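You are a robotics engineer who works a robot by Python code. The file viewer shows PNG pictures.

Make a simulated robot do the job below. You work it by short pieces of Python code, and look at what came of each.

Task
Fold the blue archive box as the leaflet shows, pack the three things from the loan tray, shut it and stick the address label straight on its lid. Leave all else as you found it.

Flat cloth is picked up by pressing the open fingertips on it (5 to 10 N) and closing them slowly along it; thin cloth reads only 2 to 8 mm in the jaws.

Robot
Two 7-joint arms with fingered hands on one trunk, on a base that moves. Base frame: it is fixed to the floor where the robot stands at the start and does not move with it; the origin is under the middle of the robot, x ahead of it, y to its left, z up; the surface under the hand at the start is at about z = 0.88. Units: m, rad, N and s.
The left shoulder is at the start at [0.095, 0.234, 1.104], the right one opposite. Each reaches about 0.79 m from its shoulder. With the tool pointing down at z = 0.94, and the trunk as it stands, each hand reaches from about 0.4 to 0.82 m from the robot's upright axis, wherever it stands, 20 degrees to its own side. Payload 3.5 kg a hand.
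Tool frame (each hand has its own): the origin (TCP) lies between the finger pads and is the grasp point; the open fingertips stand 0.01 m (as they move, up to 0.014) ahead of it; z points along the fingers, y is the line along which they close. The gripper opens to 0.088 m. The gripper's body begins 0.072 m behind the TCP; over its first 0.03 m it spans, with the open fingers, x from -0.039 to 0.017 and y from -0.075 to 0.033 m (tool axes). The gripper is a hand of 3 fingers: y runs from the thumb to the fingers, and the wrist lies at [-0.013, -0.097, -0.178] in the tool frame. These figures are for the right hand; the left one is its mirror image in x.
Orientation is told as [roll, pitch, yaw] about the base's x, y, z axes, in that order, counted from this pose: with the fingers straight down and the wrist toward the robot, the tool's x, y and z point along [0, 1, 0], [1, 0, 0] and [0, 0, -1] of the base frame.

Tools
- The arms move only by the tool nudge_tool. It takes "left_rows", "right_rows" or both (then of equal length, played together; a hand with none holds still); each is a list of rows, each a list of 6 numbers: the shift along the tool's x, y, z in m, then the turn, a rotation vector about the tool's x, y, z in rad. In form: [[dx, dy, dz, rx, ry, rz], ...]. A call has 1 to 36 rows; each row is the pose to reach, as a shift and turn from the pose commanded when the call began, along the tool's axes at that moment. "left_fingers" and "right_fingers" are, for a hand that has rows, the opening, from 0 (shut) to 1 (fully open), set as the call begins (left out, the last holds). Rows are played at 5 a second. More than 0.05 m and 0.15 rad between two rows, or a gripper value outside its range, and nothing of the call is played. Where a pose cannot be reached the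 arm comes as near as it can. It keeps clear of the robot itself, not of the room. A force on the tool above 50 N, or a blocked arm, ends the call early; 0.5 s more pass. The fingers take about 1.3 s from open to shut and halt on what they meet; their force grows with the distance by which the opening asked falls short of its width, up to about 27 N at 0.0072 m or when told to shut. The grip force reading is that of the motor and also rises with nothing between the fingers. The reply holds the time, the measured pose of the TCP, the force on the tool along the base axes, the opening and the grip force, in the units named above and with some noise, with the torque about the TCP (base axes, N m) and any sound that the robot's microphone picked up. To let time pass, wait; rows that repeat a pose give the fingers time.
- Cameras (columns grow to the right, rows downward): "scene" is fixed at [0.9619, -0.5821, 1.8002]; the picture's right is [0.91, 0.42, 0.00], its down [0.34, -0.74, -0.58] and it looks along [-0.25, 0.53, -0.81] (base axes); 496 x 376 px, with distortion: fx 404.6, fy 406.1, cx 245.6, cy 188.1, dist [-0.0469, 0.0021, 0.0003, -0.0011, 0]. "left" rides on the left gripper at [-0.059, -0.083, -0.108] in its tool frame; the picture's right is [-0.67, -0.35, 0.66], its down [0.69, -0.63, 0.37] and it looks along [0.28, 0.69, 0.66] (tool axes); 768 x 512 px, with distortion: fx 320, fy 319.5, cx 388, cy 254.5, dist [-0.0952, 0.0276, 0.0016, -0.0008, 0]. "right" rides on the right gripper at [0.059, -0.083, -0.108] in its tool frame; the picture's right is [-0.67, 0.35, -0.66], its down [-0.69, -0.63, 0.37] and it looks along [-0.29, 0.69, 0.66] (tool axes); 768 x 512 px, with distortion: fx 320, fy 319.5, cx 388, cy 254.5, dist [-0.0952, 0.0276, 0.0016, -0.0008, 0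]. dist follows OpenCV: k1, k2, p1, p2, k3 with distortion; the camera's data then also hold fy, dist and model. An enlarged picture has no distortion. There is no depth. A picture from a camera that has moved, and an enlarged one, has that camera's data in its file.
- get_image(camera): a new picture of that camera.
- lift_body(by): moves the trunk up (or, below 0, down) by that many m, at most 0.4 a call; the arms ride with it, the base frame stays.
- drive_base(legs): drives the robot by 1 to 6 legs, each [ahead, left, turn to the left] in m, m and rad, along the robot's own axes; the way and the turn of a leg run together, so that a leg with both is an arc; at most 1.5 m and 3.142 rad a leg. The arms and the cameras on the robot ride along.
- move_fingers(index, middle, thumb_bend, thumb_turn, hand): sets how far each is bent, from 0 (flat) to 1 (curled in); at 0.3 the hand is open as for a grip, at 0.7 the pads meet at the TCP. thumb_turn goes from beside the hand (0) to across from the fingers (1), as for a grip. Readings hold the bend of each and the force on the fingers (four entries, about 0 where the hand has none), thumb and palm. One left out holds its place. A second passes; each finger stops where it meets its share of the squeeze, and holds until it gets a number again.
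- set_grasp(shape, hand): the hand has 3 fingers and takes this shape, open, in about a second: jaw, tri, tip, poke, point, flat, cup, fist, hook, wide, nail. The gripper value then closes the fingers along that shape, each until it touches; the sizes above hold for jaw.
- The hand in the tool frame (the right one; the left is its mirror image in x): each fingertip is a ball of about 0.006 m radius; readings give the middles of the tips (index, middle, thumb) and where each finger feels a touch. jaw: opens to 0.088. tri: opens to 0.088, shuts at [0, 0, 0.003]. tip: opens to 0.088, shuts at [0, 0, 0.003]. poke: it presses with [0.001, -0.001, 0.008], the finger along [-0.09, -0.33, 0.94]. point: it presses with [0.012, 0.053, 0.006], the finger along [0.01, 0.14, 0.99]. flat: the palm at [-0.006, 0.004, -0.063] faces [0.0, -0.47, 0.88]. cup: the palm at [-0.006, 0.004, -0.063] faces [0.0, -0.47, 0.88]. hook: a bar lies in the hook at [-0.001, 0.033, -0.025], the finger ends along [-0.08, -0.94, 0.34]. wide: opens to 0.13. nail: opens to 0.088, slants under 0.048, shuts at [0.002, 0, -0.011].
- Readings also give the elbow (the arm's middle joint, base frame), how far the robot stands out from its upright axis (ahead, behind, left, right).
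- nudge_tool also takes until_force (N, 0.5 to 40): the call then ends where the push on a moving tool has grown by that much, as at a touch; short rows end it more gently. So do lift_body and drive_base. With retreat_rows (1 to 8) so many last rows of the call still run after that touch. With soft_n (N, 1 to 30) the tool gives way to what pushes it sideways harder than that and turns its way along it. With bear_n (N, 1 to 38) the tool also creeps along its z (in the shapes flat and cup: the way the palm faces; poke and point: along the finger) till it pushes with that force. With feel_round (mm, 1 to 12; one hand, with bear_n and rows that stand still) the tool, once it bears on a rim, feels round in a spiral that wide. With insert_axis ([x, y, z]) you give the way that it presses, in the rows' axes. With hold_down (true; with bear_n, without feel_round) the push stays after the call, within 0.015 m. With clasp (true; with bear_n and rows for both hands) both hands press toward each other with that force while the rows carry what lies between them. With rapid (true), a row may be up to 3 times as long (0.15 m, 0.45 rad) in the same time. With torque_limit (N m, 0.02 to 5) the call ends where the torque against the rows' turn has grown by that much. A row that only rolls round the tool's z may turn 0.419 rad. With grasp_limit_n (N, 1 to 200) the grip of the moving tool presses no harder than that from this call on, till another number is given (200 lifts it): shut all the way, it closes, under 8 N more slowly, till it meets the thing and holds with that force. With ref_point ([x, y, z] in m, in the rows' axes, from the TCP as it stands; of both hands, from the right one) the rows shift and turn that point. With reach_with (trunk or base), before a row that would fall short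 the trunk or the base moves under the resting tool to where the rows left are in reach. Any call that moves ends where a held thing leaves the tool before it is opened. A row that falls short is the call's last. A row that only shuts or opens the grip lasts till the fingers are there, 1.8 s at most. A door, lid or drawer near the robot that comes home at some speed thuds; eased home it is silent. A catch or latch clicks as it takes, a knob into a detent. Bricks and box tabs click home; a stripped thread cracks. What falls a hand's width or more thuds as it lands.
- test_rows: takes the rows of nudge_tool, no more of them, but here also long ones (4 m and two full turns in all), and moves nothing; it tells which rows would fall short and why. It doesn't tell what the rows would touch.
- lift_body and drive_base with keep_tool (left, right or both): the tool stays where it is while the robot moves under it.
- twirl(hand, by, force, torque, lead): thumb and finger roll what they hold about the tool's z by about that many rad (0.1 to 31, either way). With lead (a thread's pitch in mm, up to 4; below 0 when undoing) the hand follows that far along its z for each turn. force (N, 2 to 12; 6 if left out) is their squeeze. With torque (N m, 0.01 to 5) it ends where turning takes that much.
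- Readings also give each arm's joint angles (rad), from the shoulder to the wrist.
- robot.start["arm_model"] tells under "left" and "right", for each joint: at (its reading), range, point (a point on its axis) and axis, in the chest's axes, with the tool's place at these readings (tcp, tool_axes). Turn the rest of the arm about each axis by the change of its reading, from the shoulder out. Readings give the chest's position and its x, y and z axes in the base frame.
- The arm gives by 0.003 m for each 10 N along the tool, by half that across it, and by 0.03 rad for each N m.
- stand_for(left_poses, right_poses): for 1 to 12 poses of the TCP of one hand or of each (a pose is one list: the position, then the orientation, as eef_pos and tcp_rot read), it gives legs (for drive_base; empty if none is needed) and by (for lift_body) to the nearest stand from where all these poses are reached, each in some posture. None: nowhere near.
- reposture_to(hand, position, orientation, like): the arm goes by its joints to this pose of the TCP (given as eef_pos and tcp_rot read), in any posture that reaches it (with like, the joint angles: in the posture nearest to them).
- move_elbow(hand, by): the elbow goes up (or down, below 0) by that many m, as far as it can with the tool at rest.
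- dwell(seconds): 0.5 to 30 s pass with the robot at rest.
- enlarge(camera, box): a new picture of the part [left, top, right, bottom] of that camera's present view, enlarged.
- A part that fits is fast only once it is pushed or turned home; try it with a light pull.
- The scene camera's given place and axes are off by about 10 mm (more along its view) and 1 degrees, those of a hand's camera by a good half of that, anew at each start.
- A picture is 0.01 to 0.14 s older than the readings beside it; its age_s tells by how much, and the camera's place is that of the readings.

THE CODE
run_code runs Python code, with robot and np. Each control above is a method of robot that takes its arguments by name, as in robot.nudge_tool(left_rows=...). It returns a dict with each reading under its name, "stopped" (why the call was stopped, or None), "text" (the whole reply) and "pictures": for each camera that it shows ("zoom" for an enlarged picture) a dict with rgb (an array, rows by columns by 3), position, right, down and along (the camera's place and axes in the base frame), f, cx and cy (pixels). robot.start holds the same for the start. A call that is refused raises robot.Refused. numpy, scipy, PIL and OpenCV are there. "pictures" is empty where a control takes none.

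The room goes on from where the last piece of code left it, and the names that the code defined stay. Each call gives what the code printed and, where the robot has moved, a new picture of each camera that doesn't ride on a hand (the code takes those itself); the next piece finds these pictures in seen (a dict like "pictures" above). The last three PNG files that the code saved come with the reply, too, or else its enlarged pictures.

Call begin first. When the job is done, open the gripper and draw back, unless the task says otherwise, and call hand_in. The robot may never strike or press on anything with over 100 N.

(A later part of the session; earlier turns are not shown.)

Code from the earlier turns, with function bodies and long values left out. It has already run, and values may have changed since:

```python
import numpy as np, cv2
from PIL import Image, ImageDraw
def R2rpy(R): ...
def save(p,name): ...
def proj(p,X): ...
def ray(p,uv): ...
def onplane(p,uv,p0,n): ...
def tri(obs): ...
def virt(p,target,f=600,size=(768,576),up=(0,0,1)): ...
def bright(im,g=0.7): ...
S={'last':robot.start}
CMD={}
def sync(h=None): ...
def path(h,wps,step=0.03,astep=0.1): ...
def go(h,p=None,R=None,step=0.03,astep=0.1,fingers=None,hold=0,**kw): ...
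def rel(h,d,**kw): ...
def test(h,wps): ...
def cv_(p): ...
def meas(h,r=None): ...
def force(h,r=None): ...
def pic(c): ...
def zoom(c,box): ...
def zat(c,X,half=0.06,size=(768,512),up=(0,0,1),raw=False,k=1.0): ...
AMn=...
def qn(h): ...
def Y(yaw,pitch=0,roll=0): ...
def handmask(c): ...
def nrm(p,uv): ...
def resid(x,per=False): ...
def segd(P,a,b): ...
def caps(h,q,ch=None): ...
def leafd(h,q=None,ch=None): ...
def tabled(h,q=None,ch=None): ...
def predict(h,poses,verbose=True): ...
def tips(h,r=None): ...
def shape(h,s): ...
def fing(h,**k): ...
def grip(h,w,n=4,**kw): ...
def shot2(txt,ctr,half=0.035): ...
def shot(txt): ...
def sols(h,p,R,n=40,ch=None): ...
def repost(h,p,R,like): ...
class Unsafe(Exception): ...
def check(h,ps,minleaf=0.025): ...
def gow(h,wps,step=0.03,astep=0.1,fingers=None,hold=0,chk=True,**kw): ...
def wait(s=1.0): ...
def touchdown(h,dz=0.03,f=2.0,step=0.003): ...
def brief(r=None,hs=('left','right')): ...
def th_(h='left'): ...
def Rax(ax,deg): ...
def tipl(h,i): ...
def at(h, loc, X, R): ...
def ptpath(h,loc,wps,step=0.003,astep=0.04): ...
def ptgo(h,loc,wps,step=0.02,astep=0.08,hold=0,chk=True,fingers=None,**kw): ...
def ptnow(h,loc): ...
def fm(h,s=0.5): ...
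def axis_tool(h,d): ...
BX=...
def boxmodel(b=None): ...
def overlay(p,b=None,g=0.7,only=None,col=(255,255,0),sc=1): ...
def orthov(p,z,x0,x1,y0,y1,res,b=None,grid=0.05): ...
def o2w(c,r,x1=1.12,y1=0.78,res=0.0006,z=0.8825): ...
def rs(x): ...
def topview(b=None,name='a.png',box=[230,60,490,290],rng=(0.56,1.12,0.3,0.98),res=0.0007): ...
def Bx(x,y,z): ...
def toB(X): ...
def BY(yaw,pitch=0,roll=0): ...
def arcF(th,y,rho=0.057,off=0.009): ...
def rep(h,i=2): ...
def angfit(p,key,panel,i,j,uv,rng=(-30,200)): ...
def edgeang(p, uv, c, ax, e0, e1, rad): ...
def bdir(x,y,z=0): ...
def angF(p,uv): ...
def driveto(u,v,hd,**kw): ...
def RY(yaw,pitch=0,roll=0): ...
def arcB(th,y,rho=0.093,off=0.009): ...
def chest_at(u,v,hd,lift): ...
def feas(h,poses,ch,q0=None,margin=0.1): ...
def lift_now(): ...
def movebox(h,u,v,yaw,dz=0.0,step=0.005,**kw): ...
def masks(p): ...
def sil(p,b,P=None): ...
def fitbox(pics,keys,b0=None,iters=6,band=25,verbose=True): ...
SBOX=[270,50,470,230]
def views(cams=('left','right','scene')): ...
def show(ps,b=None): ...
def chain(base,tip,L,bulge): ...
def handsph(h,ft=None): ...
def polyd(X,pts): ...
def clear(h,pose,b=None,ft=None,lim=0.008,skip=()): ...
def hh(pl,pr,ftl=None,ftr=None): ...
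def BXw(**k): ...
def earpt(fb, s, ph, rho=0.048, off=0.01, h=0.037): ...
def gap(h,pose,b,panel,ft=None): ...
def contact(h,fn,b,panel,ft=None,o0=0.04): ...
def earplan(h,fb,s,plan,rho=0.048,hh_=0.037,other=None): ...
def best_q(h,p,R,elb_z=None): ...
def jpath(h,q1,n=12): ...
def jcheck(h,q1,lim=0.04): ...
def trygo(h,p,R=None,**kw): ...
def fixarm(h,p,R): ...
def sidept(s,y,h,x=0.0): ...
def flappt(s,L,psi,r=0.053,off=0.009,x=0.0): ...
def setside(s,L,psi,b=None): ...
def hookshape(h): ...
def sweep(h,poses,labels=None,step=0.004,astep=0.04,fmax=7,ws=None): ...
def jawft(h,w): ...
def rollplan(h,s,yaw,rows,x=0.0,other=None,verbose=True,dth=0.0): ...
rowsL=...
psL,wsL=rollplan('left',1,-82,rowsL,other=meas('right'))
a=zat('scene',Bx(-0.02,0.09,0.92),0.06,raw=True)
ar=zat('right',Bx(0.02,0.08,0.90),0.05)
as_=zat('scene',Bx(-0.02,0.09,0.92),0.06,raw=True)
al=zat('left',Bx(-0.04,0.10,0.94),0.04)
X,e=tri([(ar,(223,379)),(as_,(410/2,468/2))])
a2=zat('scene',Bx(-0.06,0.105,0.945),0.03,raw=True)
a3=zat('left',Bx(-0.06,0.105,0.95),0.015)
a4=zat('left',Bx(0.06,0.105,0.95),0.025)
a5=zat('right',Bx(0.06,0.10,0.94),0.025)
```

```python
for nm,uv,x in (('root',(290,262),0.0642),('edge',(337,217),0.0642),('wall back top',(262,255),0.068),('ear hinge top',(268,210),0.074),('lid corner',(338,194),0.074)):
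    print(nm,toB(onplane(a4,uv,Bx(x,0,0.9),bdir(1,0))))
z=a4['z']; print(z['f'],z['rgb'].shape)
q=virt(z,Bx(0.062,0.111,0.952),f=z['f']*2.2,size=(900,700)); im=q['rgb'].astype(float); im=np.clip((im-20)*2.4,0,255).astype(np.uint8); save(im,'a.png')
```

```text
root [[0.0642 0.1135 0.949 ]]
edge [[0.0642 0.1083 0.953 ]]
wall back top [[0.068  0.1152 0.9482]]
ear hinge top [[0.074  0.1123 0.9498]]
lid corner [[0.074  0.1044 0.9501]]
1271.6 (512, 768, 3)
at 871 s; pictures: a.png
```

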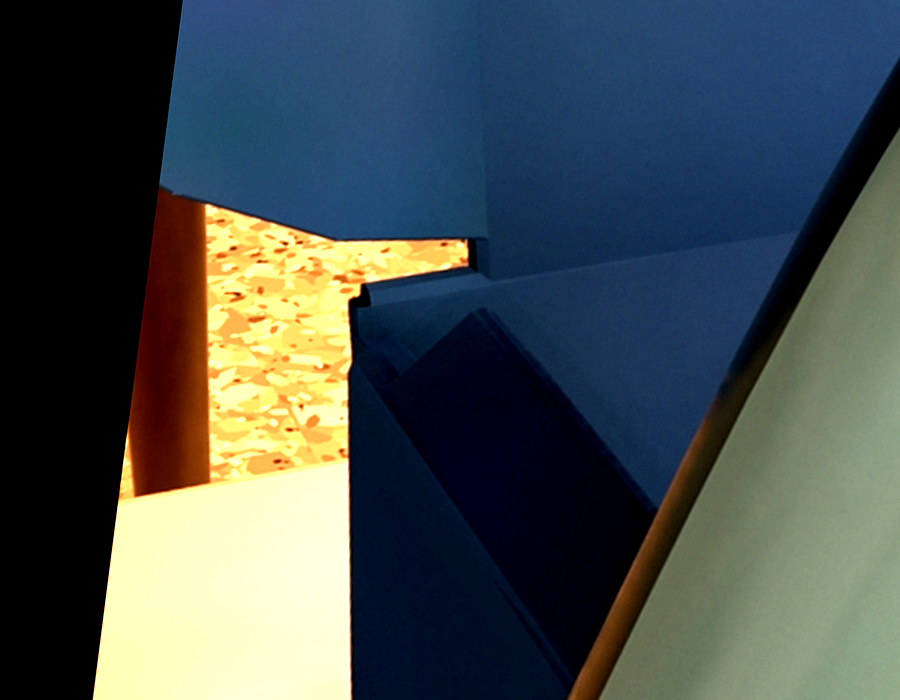

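```python
def state(tag=''):
    r=S['last']; ff=r['left_finger forces']
    print(tag,'tips',toB(tips('left')).tolist(),'F',force('left').round(1),'ff',[ff[0],ff[1],ff[4]],'w',r['left_width'])
state('now')
rel('left',[0,0,0.003],step=0.001,hold=3,quiet=True); state('up3')
rel('left',bdir(0,0.002),step=0.001,hold=3,quiet=True); state('out2')
rel('left',bdir(0,0.002),step=0.001,hold=3,quiet=True); state('out4')
def corner(nm):
    a4=zat('left',Bx(0.06,0.105,0.95),0.025); z=a4['z']
    q=virt(z,Bx(0.062,0.111,0.952),f=z['f']*1.8,size=(760,560)); im=np.clip(255*(q['rgb']/150.)**0.75,0,255).astype(np.uint8); save(im,nm); return q
q=corner('a.png')
ar=zat('right',Bx(0.02,0.08,0.90),0.05); save(bright(ar['rgb'],0.5),'b.png')
```

```text
now tips [[-0.0075, 0.0796, 0.917], [0.007, 0.0775, 0.9175], [-0.0077, 0.1201, 0.9251]] F [-0.9 -5.1 13.9] ff [8.1, 7.7, 7.5] w 0.0345
up3 tips [[-0.0072, 0.0796, 0.9151], [0.0069, 0.0785, 0.9156], [-0.0072, 0.121, 0.9219]] F [-3.7 -4.7  7.5] ff [7.4, 5.8, 7.0] w 0.0341
out2 tips [[-0.0076, 0.0798, 0.9175], [0.0071, 0.0782, 0.9176], [-0.0083, 0.1196, 0.923]] F [-0.2 -6.5  7.8] ff [7.8, 5.9, 6.5] w 0.0338
out4 tips [[-0.0088, 0.0818, 0.9167], [0.0071, 0.0797, 0.9173], [-0.0086, 0.1209, 0.9228]] F [ 0.3 -8.3  6.4] ff [7.3, 6.9, 5.4] w 0.0337
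at 875 s; pictures: scene, a.png, b.png
```

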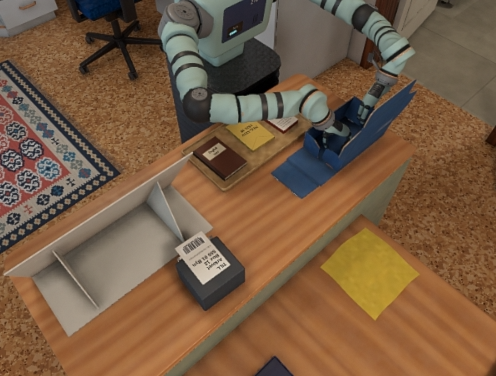

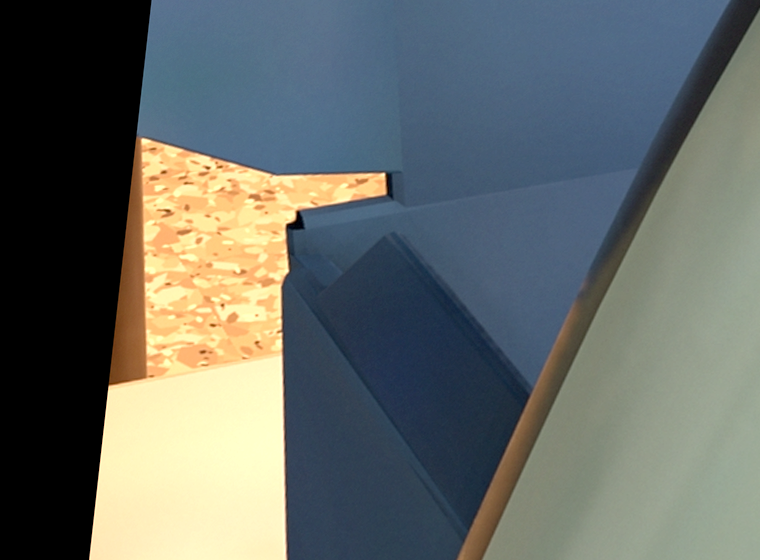

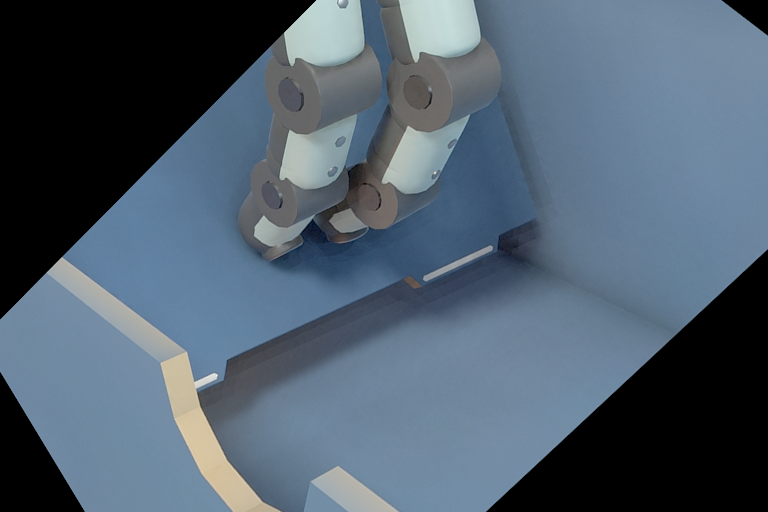

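```python
go('left',psL[10][0]+[0,0,0.002],psL[10][1],step=0.002,hold=3,fingers=0.5,quiet=True); state('slack')
go('left',psL[9][0],psL[9][1],step=0.002,hold=3,fingers=0.55,quiet=True); state('132')
q=corner('a.png')
sync('right'); rel('right',[0,-0.005,0.09],step=0.012,quiet=True); state('after lift')
BX.update(setside(1,90,135)); BX['B']=82
grip('right',0.35,n=4,quiet=True)
RG=BY(78,0,8); pg=(Bx(0.030,-0.1115,0.922),RG)
print(clear('right',pg,lim=0.012)); predict('right',path('right',[(pg[0]+[0,0,0.06],RG),pg]))
go('right',pg[0]+[-0.005,0,0.06],RG,step=0.015,quiet=True); print(leafd('right'),S['last']['right_joint angles'])
save(overlay(pic('right'),sc=1.3),'b.png'); save(overlay(zoom('scene',SBOX),sc=2),'c.png')
```

```text
slack tips [[-0.0077, 0.0707, 0.9231], [0.0059, 0.0707, 0.9228], [-0.009, 0.1219, 0.9276]] F [ 0.2  1.9 -0.3] ff [0.1, 0.7, 2.4] w 0.0408
132 tips [[-0.0088, 0.0688, 0.9303], [0.0051, 0.066, 0.9297], [-0.0107, 0.1209, 0.9296]] F [-1.   3.8  0.7] ff [0.7, 0.1, 4.2] w 0.0427
after lift tips [[-0.0074, 0.0642, 0.9304], [0.0072, 0.0639, 0.931], [-0.01, 0.1197, 0.9293]] F [-1.3  0.2  0.4] ff [0.0, 0.5, 0.5] w 0.0424
{'dR': ('wrist', 7)}
  pred right leaf (0.122, 'fore') table (0.082, 'hand') err 0.0 q [ 1.4   0.73 -0.93  0.96  2.36 -1.6  -0.42]
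(0.127, 'fore') [1.473, 0.771, -0.913, 1.0, 2.419, -1.689, -0.305]
at 884 s; pictures: scene, a.png, b.png, c.png
```

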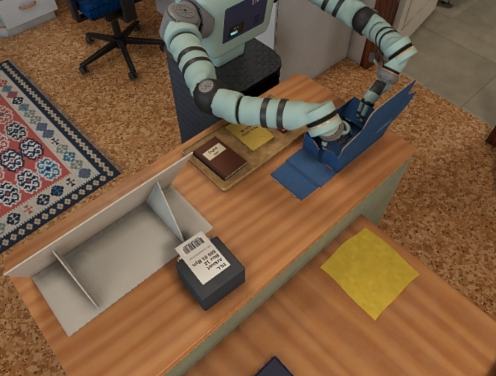

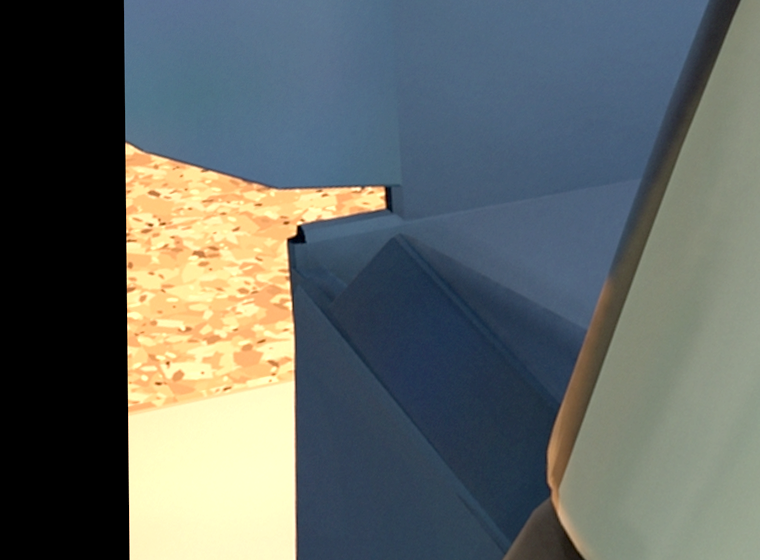

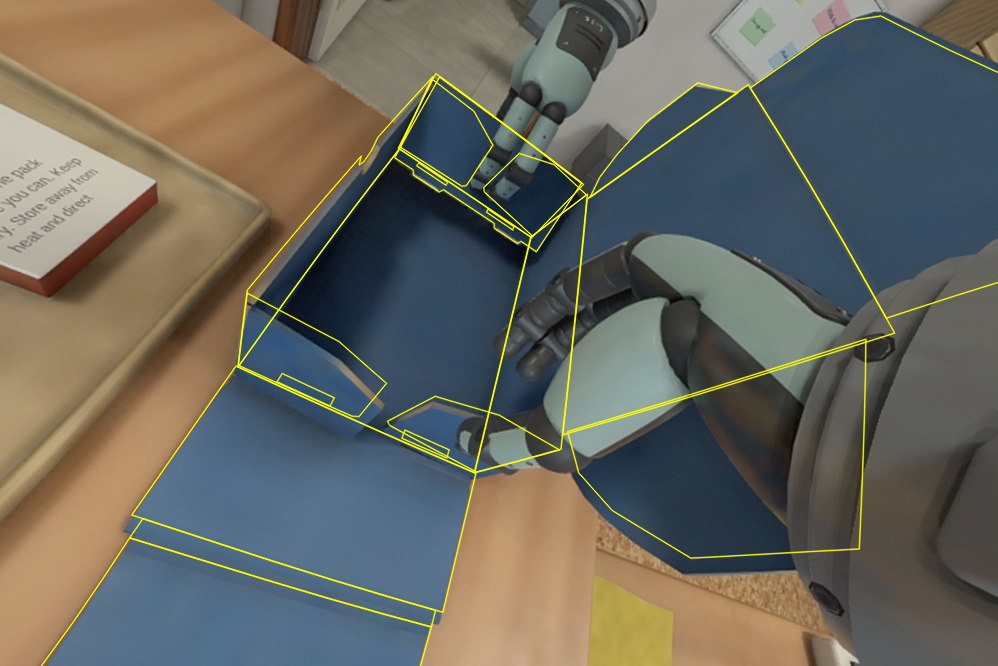

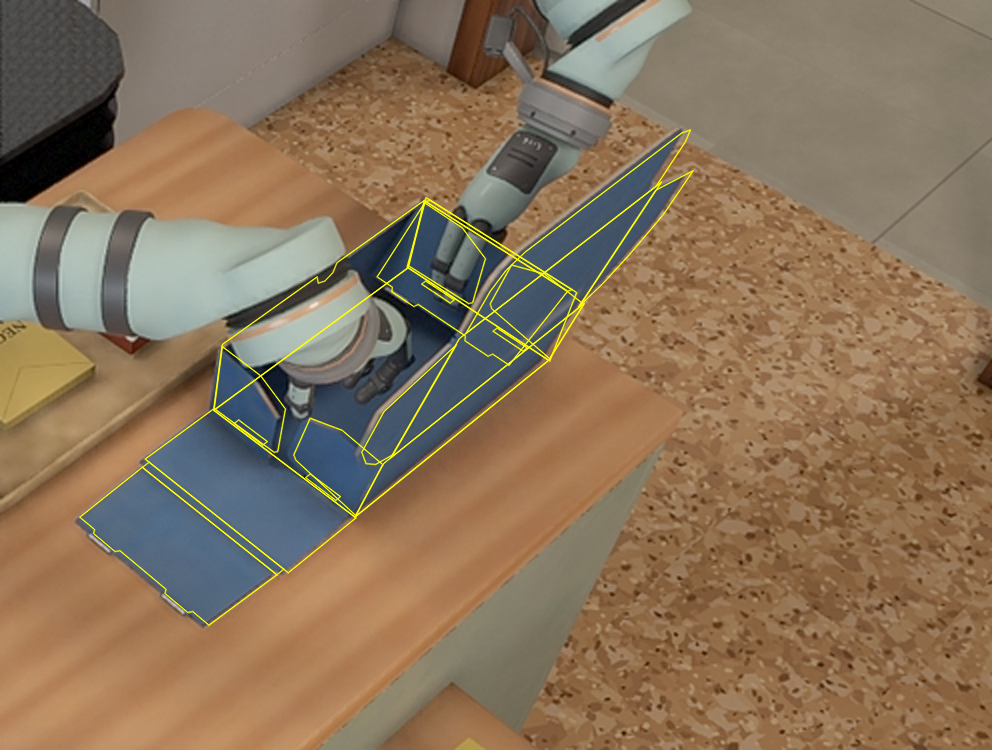

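```python
import inspect
VW=views(); 
for p,n in zip(VW,'abc'): 
    im=bright(p['rgb'],0.7); 
    save(cv2.resize(im,None,fx=1.5,fy=1.5,interpolation=cv2.INTER_CUBIC),n+'.png')
brief()
print(rowsL); print(wsL)
for p,R in psL: print(np.round(toB(p),4), np.round(np.degrees(R2rpy(R)),1))
```

```text
l p [0.6918 0.7044 0.9325] rpy [ -0.3  -1.2 -82.5] F [ 0.6 -0.1  0.4] w 0.0425 ff [0.0, 0.6, 0.7, 0.1]  touch [None, [0.708, 0.6803, 0.9235], [0.6878, 0.7266, 0.9286]]
  r p [0.7215 0.5025 0.9735] rpy [ 8.4  0.3 77.8] F [0.8 0.5 0.3] w 0.0321 ff [0.0, 0.0, 0.0, 0.0] 
[(40, 20, 0.05, (-45, 1.0)), (55, 35, 0.05, (-45, 1.0)), (70, 45, 0.05, (-45, 1.0)), (82, 50, 0.05, (-42, 1.0)), (90, 56, 0.05, (-40, 0.9)), (90, 72, 0.05, (-32, 0.75)), (90, 88, 0.05, 0.055), (90, 103, 0.05, 0.053), (90, 118, 0.05, 0.05), (90, 132, 0.049, 0.046), (90, 145, 0.048, 0.042), (90, 157, 0.047, 0.038), (90, 168, 0.046, 0.033), (90, 177, 0.045, 0.031)]
[1.0, 1.0, 1.0, 1.0, 0.9, 0.75, 0.680569664359617, 0.6503168914437933, 0.6049172682220062, 0.5348326742639259, 0.45399893716670026, 0.36473010063840483, 0.27066421395794527, 0.19162443707682858]
[-0.0072  0.2391  0.9392] [ -0.  -45.  -82.3]
[-0.0072  0.1994  0.9642] [ -0.  -45.  -82.3]
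[-0.0072  0.1587  0.9721] [ -0.  -45.  -82.3]
[-0.0074  0.1305  0.9715] [  0.  -42.  -82.3]
[-0.0071  0.1075  0.9681] [ -0.  -40.  -82.3]
[-0.0068  0.0961  0.9651] [ -0.  -32.  -82.3]
[-0.0067  0.0895  0.9564] [  0.  -25.8 -82.3]
[-0.0067  0.0881  0.9486] [  0.  -16.3 -82.3]
[-0.0065  0.0886  0.9403] [  0.   -7.6 -82.3]
[-0.0061  0.0911  0.9326] [ -0.   -1.2 -82.3]
[-0.0055  0.0944  0.9262] [ -0.    3.9 -82.3]
[-0.0049  0.0983  0.921 ] [  0.    7.7 -82.3]
[-0.0044  0.1023  0.9165] [ -0.    7.9 -82.3]
[-0.0039  0.1057  0.9146] [  0.    9.7 -82.3]
at 884 s; pictures: a.png, b.png, c.png
```

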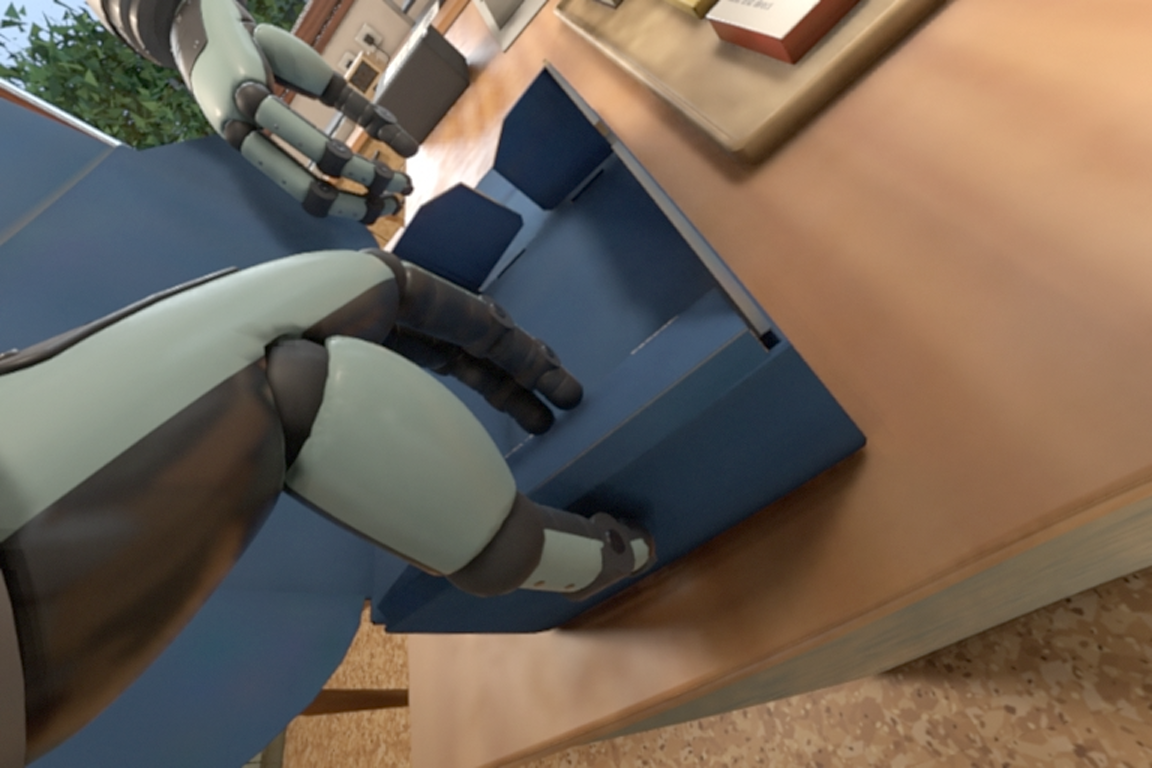

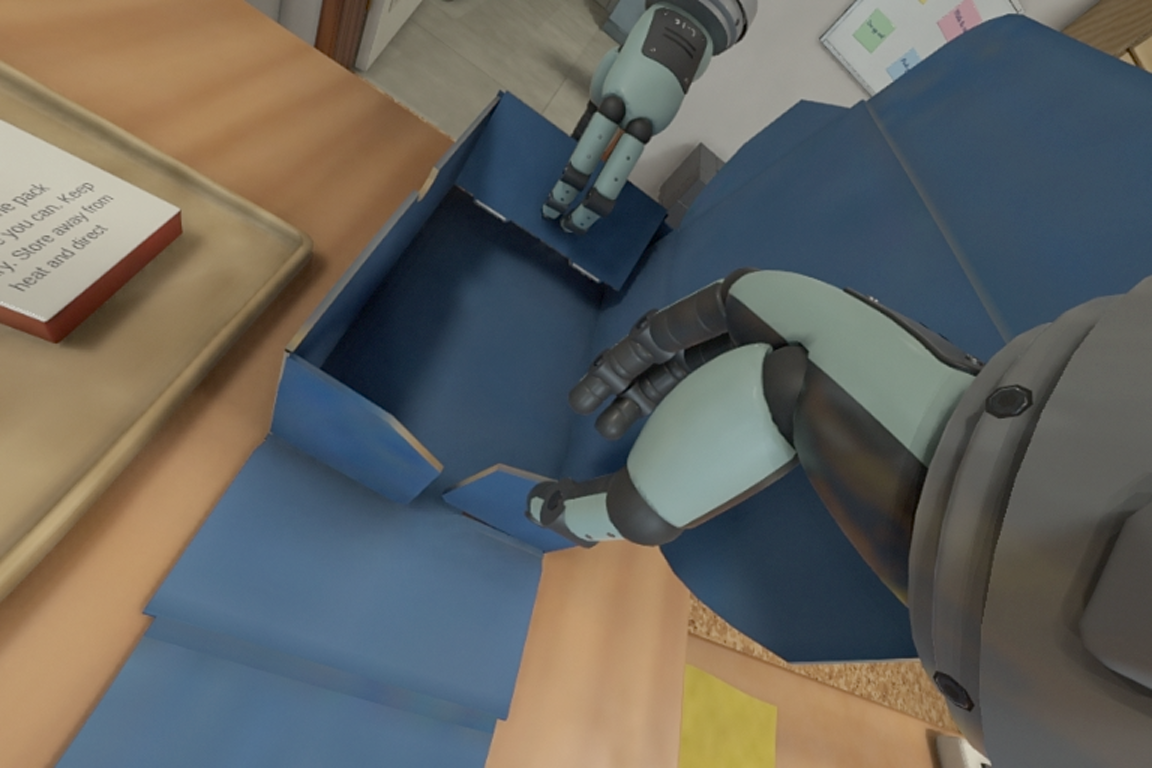

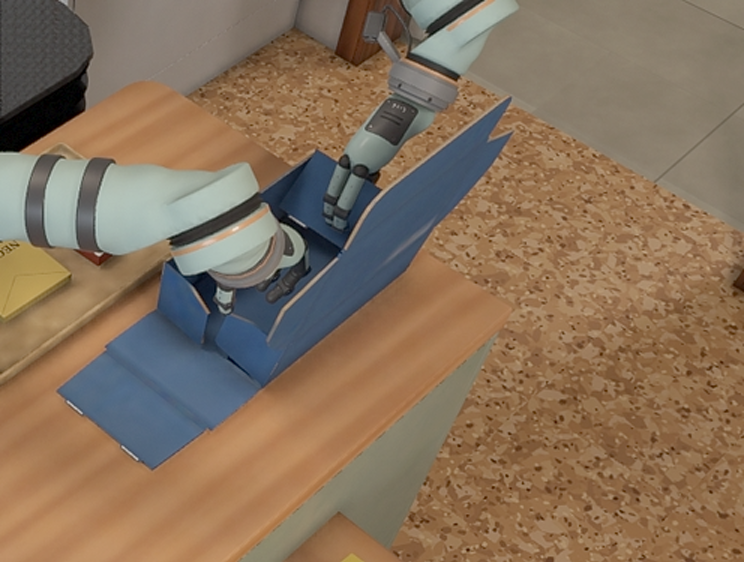

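```python
b=fitbox(VW,['u','v','yaw','B','F','lid','eBR','eFR']); show(VW,b)
print(np.round(toB(pg[0]),4))
print(clear('right',pg,b))
```

```text
{'u': 0.6973, 'v': 0.6098, 'yaw': -0.1, 'B': 83.6, 'F': 94.9, 'lid': -2.7, 'eBR': 98.2, 'eFR': 95.2}
[ 0.03   -0.1115  0.922 ]
{'dR': ('wrist', 6)}
at 884 s; pictures: a.png, b.png, c.png
```

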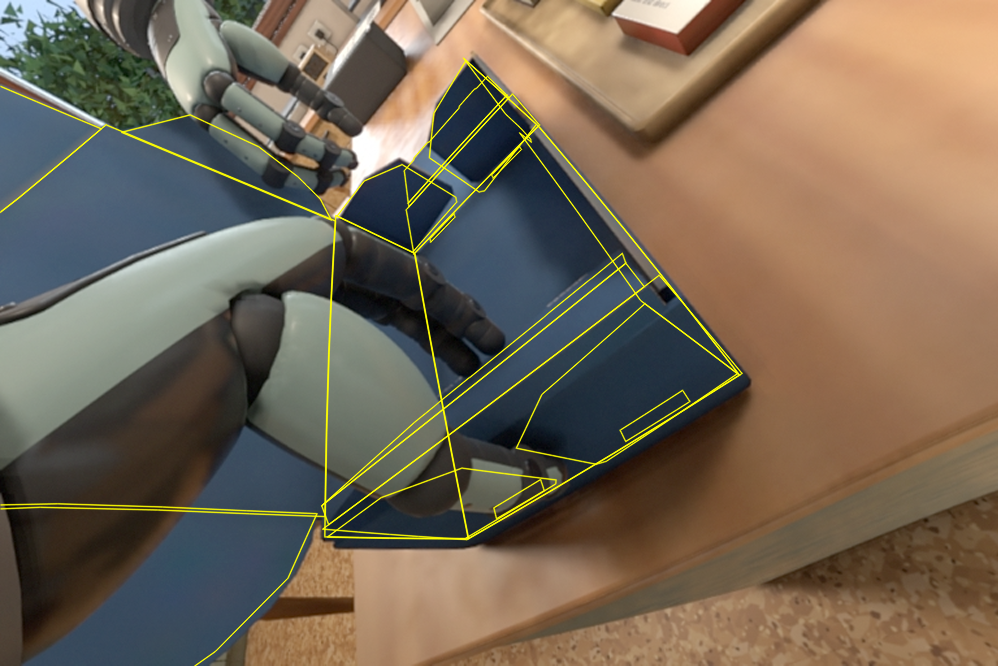

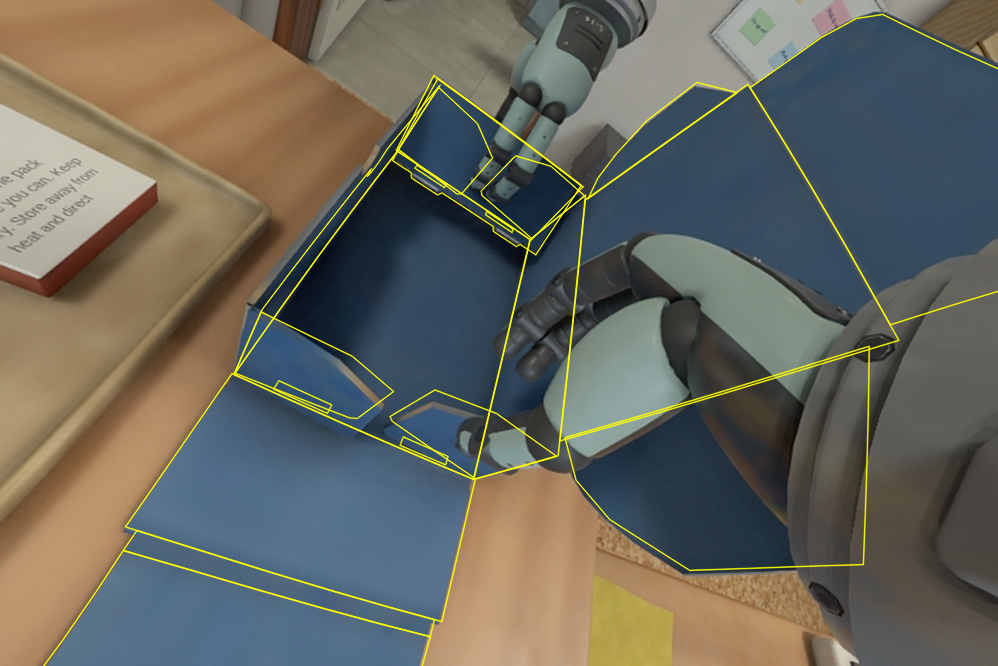

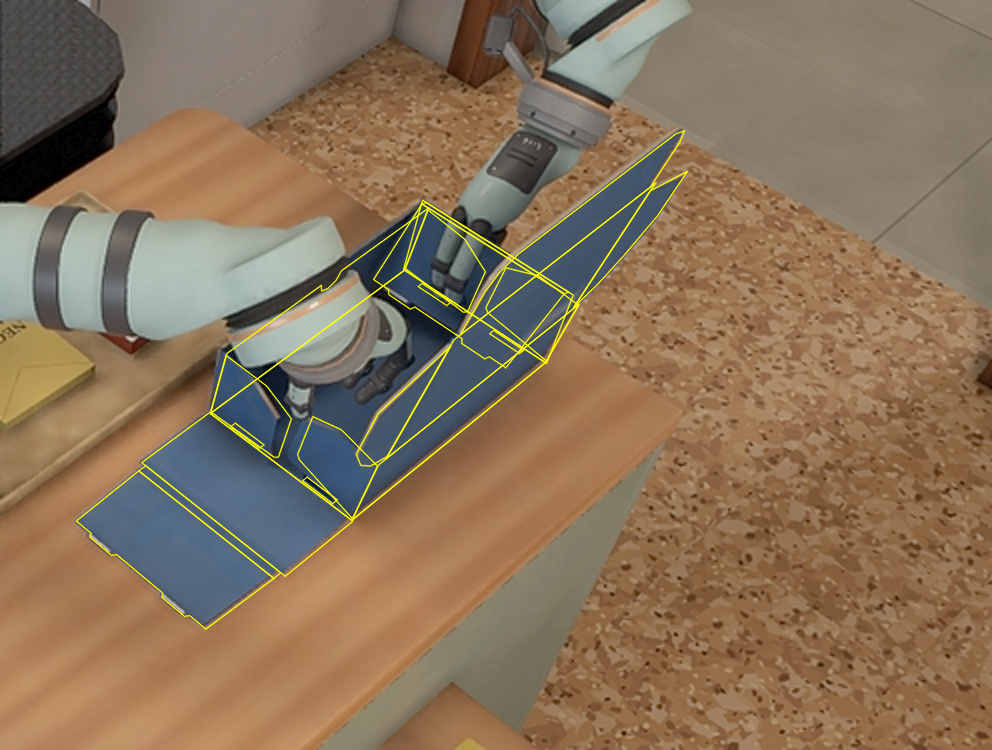

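```python
BX.update(u=b['u'],v=b['v'],yaw=b['yaw'],B=83.6,lid=-2.7)
z1=zat('left',Bx(-0.064,0.108,0.95),60); z2=zat('left',Bx(0.064,0.108,0.95),70); z3=zat('right',Bx(0.0,0.09,0.93),110)
for p,n in zip((z1,z2,z3),'abc'): save(bright(p['rgb'],0.5),n+'.png')
```

```text
at 884 s; pictures: a.png, b.png, c.png
```

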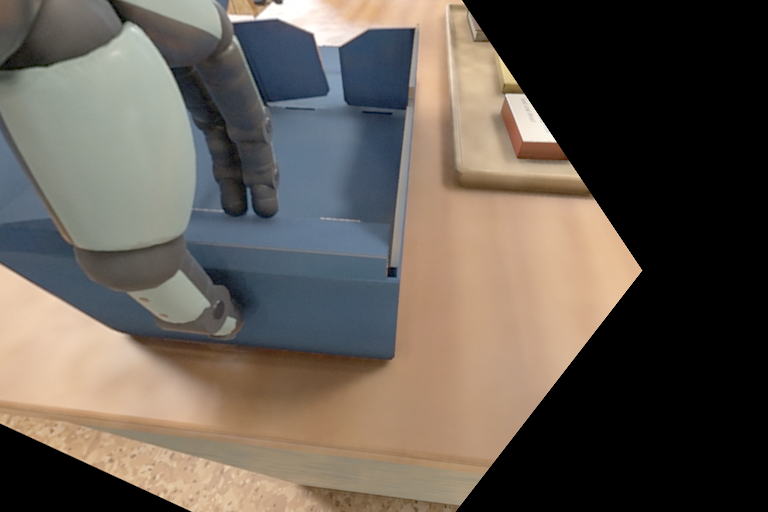

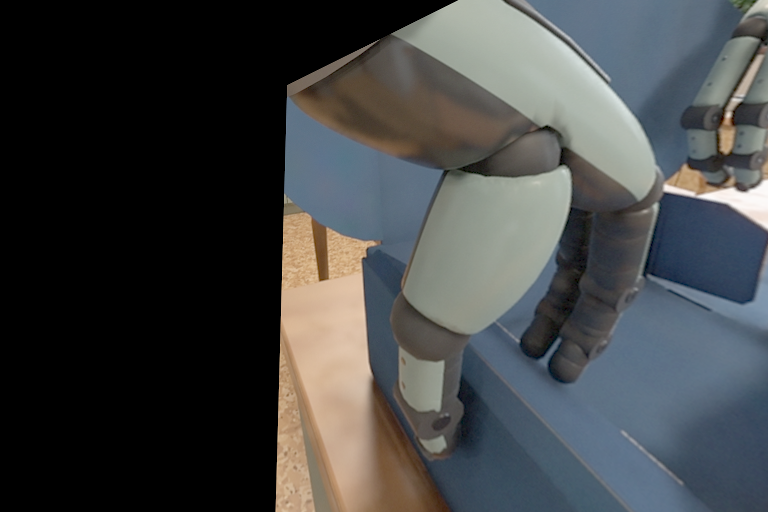

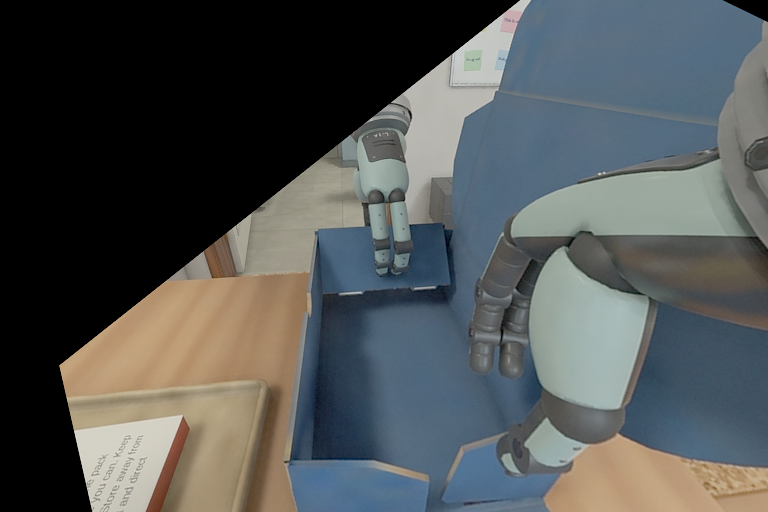

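```python
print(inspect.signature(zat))
def zc(c,X,half=40,g=0.55,up=(0,0,1),rot=True):
    p=pic(c); uv=proj(p,X)[0]; H,Wd=p['rgb'].shape[:2]
    hw=half*1.5; x0=np.clip(uv[0]-hw,0,Wd-2*hw); y0=np.clip(uv[1]-half,0,H-2*half)
    z=zoom(c,[x0,y0,x0+2*hw,y0+2*half])
    if rot:
        v=virt(z,X,f=z['f'],size=(768,640),up=up); v['cam']=c; return v
    return z
z1=zc('left',Bx(-0.064,0.108,0.95),45); z2=zc('left',Bx(0.064,0.112,0.95),45); z3=zc('right',Bx(0.0,0.09,0.93),70)
for p,n in zip((z1,z2,z3),'abc'): save(bright(p['rgb'],0.5),n+'.png')
```

```text
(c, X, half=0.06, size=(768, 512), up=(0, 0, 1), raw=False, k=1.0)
at 884 s; pictures: a.png, b.png, c.png
```

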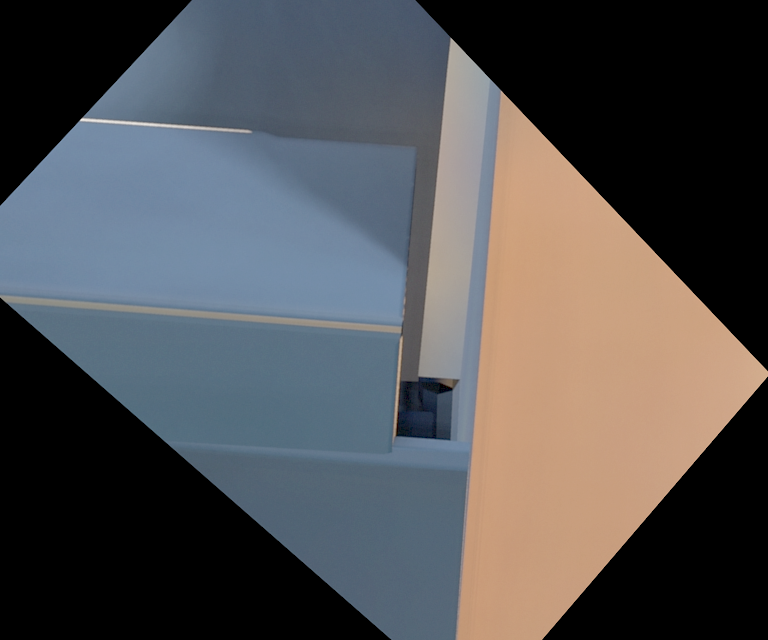

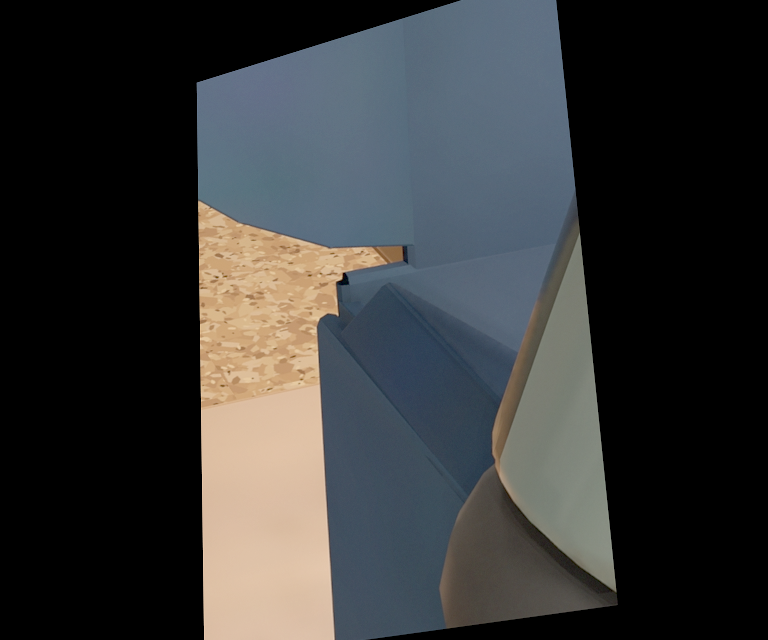

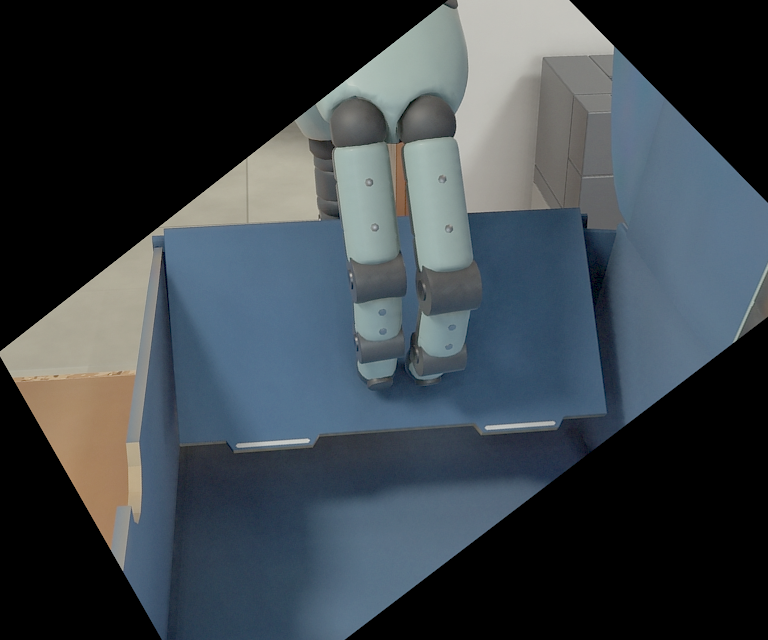

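```python
for yaw,roll in ((78,8),(78,14),(70,12),(65,10),(78,20)):
    P=(Bx(0.028,-0.110,0.924),BY(yaw,0,roll))
    print(yaw,roll,clear('right',P,BXw(B=90,lid=0),lim=0.012),clear('right',P,BXw(),lim=0.012),hh(psL[9],P),test('right',[P])[:60])
    predict('right',[P])
```

```text
78 8 {'B': ('mid0', 7), 'lid': ('palm', -3), 'dR': ('wrist', -14)} {'dR': ('wrist', 7)} (114, 'mid0', 'idx0') every row is in reach
right fingertips at the last pose, as 
  pred right leaf (0.123, 'fore') table (0.084, 'hand') err 0.0001 q [ 1.39  0.74 -0.91  0.98  2.35 -1.62 -0.41]
78 14 {'B': ('mid0', 5), 'lid': ('palm', -10), 'dR': ('wrist', -25)} {'B': ('mid0', 12), 'lid': ('palm', 5), 'dR': ('wrist', -4)} (115, 'mid0', 'idx0') every row is in reach
right fingertips at the last pose, as 
  pred right leaf (0.136, 'fore') table (0.081, 'hand') err 0.0002 q [ 1.43  0.67 -0.92  0.8   2.47 -1.74 -0.39]
70 12 {'B': ('mid0', 1), 'lid': ('palm', -10), 'eBR': ('th2', 11), 'dR': ('wrist', -13)} {'B': ('mid0', 8), 'lid': ('palm', 6), 'eBR': ('th2', 11), 'dR': ('palm', 6)} (117, 'mid0', 'idx0') every row is in reach
right fingertips at the last pose, as 
  pred right leaf (0.117, 'fore') table (0.082, 'hand') err 0.0 q [ 1.38  0.76 -0.92  1.    2.35 -1.55 -0.28]
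65 10 {'B': ('mid0', -1), 'lid': ('palm', -8), 'eBR': ('th2', 11), 'dR': ('palm', -8)} {'B': ('mid0', 6), 'lid': ('mid0', 6), 'eBR': ('th2', 11), 'dR': ('palm', 7)} (119, 'mid0', 'idx0') every row is in reach
right fingertips at the last pose, as 
  pred right leaf (0.109, 'fore') table (0.083, 'hand') err 0.0001 q [ 1.36  0.81 -0.93  1.12  2.25 -1.43 -0.2 ]
78 20 {'B': ('mid0', 1), 'lid': ('palm', -9), 'dR': ('wrist', -31)} {'B': ('mid0', 8), 'lid': ('palm', -3), 'dR': ('wrist', -16)} (117, 'mid0', 'idx0') every row is in reach
right fingertips at the last pose, as 
  pred right leaf (0.156, 'fore') table (0.078, 'hand') err 0.0001 q [ 1.5   0.58 -0.94  0.55  2.59 -1.9  -0.39]
at 884 s; pictures: scene
```

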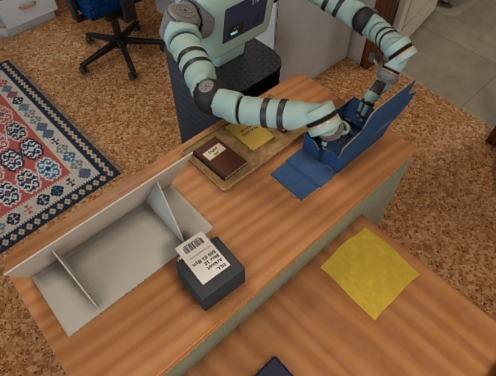

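```python
for yaw,roll in ((78,0),(78,-5),(70,0),(70,-6),(78,-10),(85,-10)):
    P=(Bx(0.028,-0.110,0.924),BY(yaw,0,roll))
    print(yaw,roll,clear('right',P,BXw(B=90,lid=0),lim=0.012),clear('right',P,BXw(),lim=0.012),hh(psL[9],P),test('right',[P])[:22])
    predict('right',[P])
print(qn('right'),AMn['right']['rng'].T)
```

```text
78 0 {'B': ('mid0', 12), 'lid': ('palm', 8), 'dR': ('wrist', 2)} {} (112, 'mid0', 'idx0') every row is in reach

  pred right leaf (0.112, 'fore') table (0.086, 'hand') err 0.0001 q [ 1.34  0.81 -0.9   1.17  2.2  -1.47 -0.42]
78 -5 {'dR': ('wrist', 12)} {} (112, 'mid0', 'idx0') every row is in reach

  pred right leaf (0.106, 'fore') table (0.087, 'hand') err 0.0002 q [ 1.31  0.85 -0.89  1.27  2.11 -1.38 -0.42]
70 0 {'B': ('mid0', 7), 'lid': ('palm', 6), 'eBR': ('th2', 11), 'dR': ('palm', 7)} {'eBR': ('th2', 11)} (114, 'mid0', 'idx0') every row is in reach

  pred right leaf (0.106, 'fore') table (0.086, 'hand') err 0.0 q [ 1.33  0.85 -0.92  1.26  2.11 -1.35 -0.28]
70 -6 {'B': ('mid1', 9), 'lid': ('mid0', 9), 'eBR': ('th2', 12)} {'eBR': ('th2', 12)} (113, 'mid0', 'idx0') every row is in reach

  pred right leaf (0.103, 'fore') table (0.087, 'hand') err 0.0 q [ 1.31  0.89 -0.93  1.37  1.98 -1.26 -0.26]
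78 -10 {} {} (111, 'mid0', 'idx0') every row is in reach

  pred right leaf (0.102, 'fore') table (0.087, 'hand') err 0.0 q [ 1.29  0.88 -0.89  1.37  2.   -1.3  -0.42]
85 -10 {} {} (109, 'mid0', 'mid0') every row is in reach

  pred right leaf (0.105, 'fore') table (0.087, 'hand') err 0.0 q [ 1.29  0.84 -0.86  1.29  2.1  -1.39 -0.56]
[ 1.473  0.771 -0.913  1.     2.419 -1.689 -0.305] [[-1.15192 -0.40143 -2.56563  0.03491 -2.86234 -2.86234 -3.00197]
 [ 2.96706  2.56563  2.56563  2.51327  2.86234  2.86234  3.00197]]
at 884 s; pictures: scene
```

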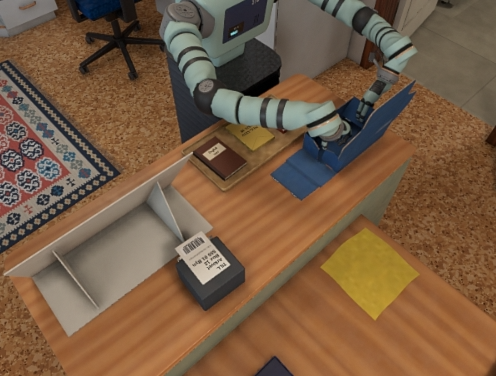

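```python
pg=(Bx(0.030,-0.1105,0.924),BY(80,0,-6))
go('right',pg[0]+[0,0,0.05],pg[1],step=0.01,astep=0.06,fingers=0.4,quiet=True)
r=go('right',pg[0],pg[1],step=0.008,until_force=4)
save(bright(pic('right')['rgb'],0.6),'a.png'); save(bright(zc('left',Bx(0.03,-0.11,0.93),70)['rgb'],0.6),'b.png')
```

```text
r p [0.7265 0.4992 0.917 ] rpy [-5.8  0.1 79.9] F [0.7 0.8 0.1] w 0.0354 ff [0.1, 0.0, 0.0, 0.0]
at 888 s; pictures: scene, a.png, b.png
```

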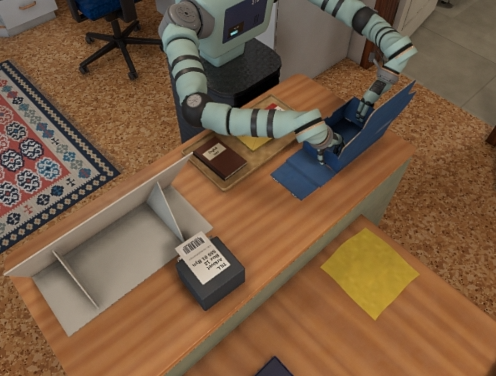

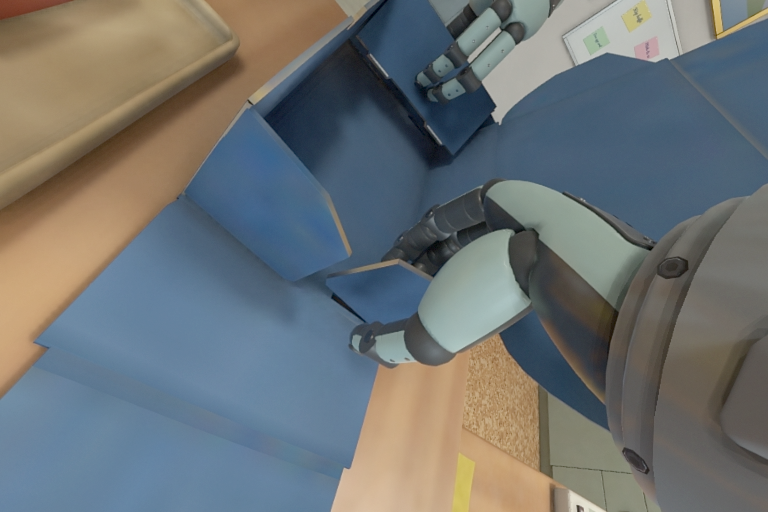

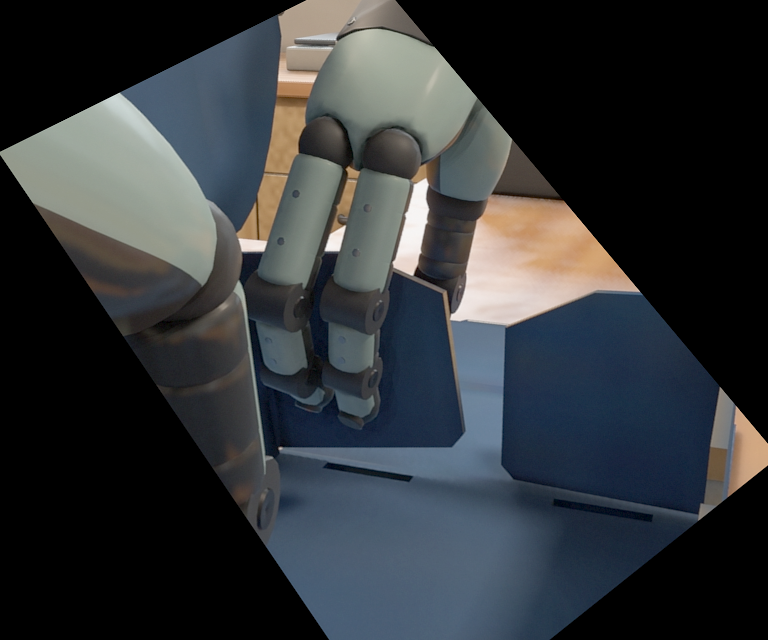

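```python
sync('right')
r=grip('right',0.0,n=6,grasp_limit_n=15)
p0=meas('right')[0]
r=go('right',CMD['right'][0]+bdir(-0.004,0,-0.008),None,step=0.001,until_force=6)
print(meas('right')[0]-p0)
save(bright(zc('right',Bx(0.0,0.09,0.93),70)['rgb'],0.5),'a.png'); save(bright(zc('left',Bx(0.03,-0.11,0.93),70)['rgb'],0.6),'b.png'); save(bright(zc('left',Bx(0.064,0.112,0.95),45)['rgb'],0.5),'c.png')
```

```text
r p [0.7264 0.4991 0.9167] rpy [-5.8  0.1 79.9] F [ 1.7 -0.4 -0.9] w 0.003 ff [6.9, 5.0, 11.7, 0.0]  touch [[0.7203, 0.4977, 0.9135], [0.7366, 0.4994, 0.9157], [0.7248, 0.4953, 0.9155]]
  r p [0.7224 0.4991 0.9111] rpy [-6.1  0.2 79.9] F [-1.4  1.   3.9] w 0.0022 ff [7.1, 7.5, 13.3, 0.1]  touch [[0.7166, 0.498, 0.9083], [0.733, 0.4992, 0.9097], [0.7216, 0.4958, 0.9093]]
[-3.99249015e-03  4.73138621e-06 -5.60000000e-03]
at 893 s; pictures: scene, a.png, b.png, c.png
```

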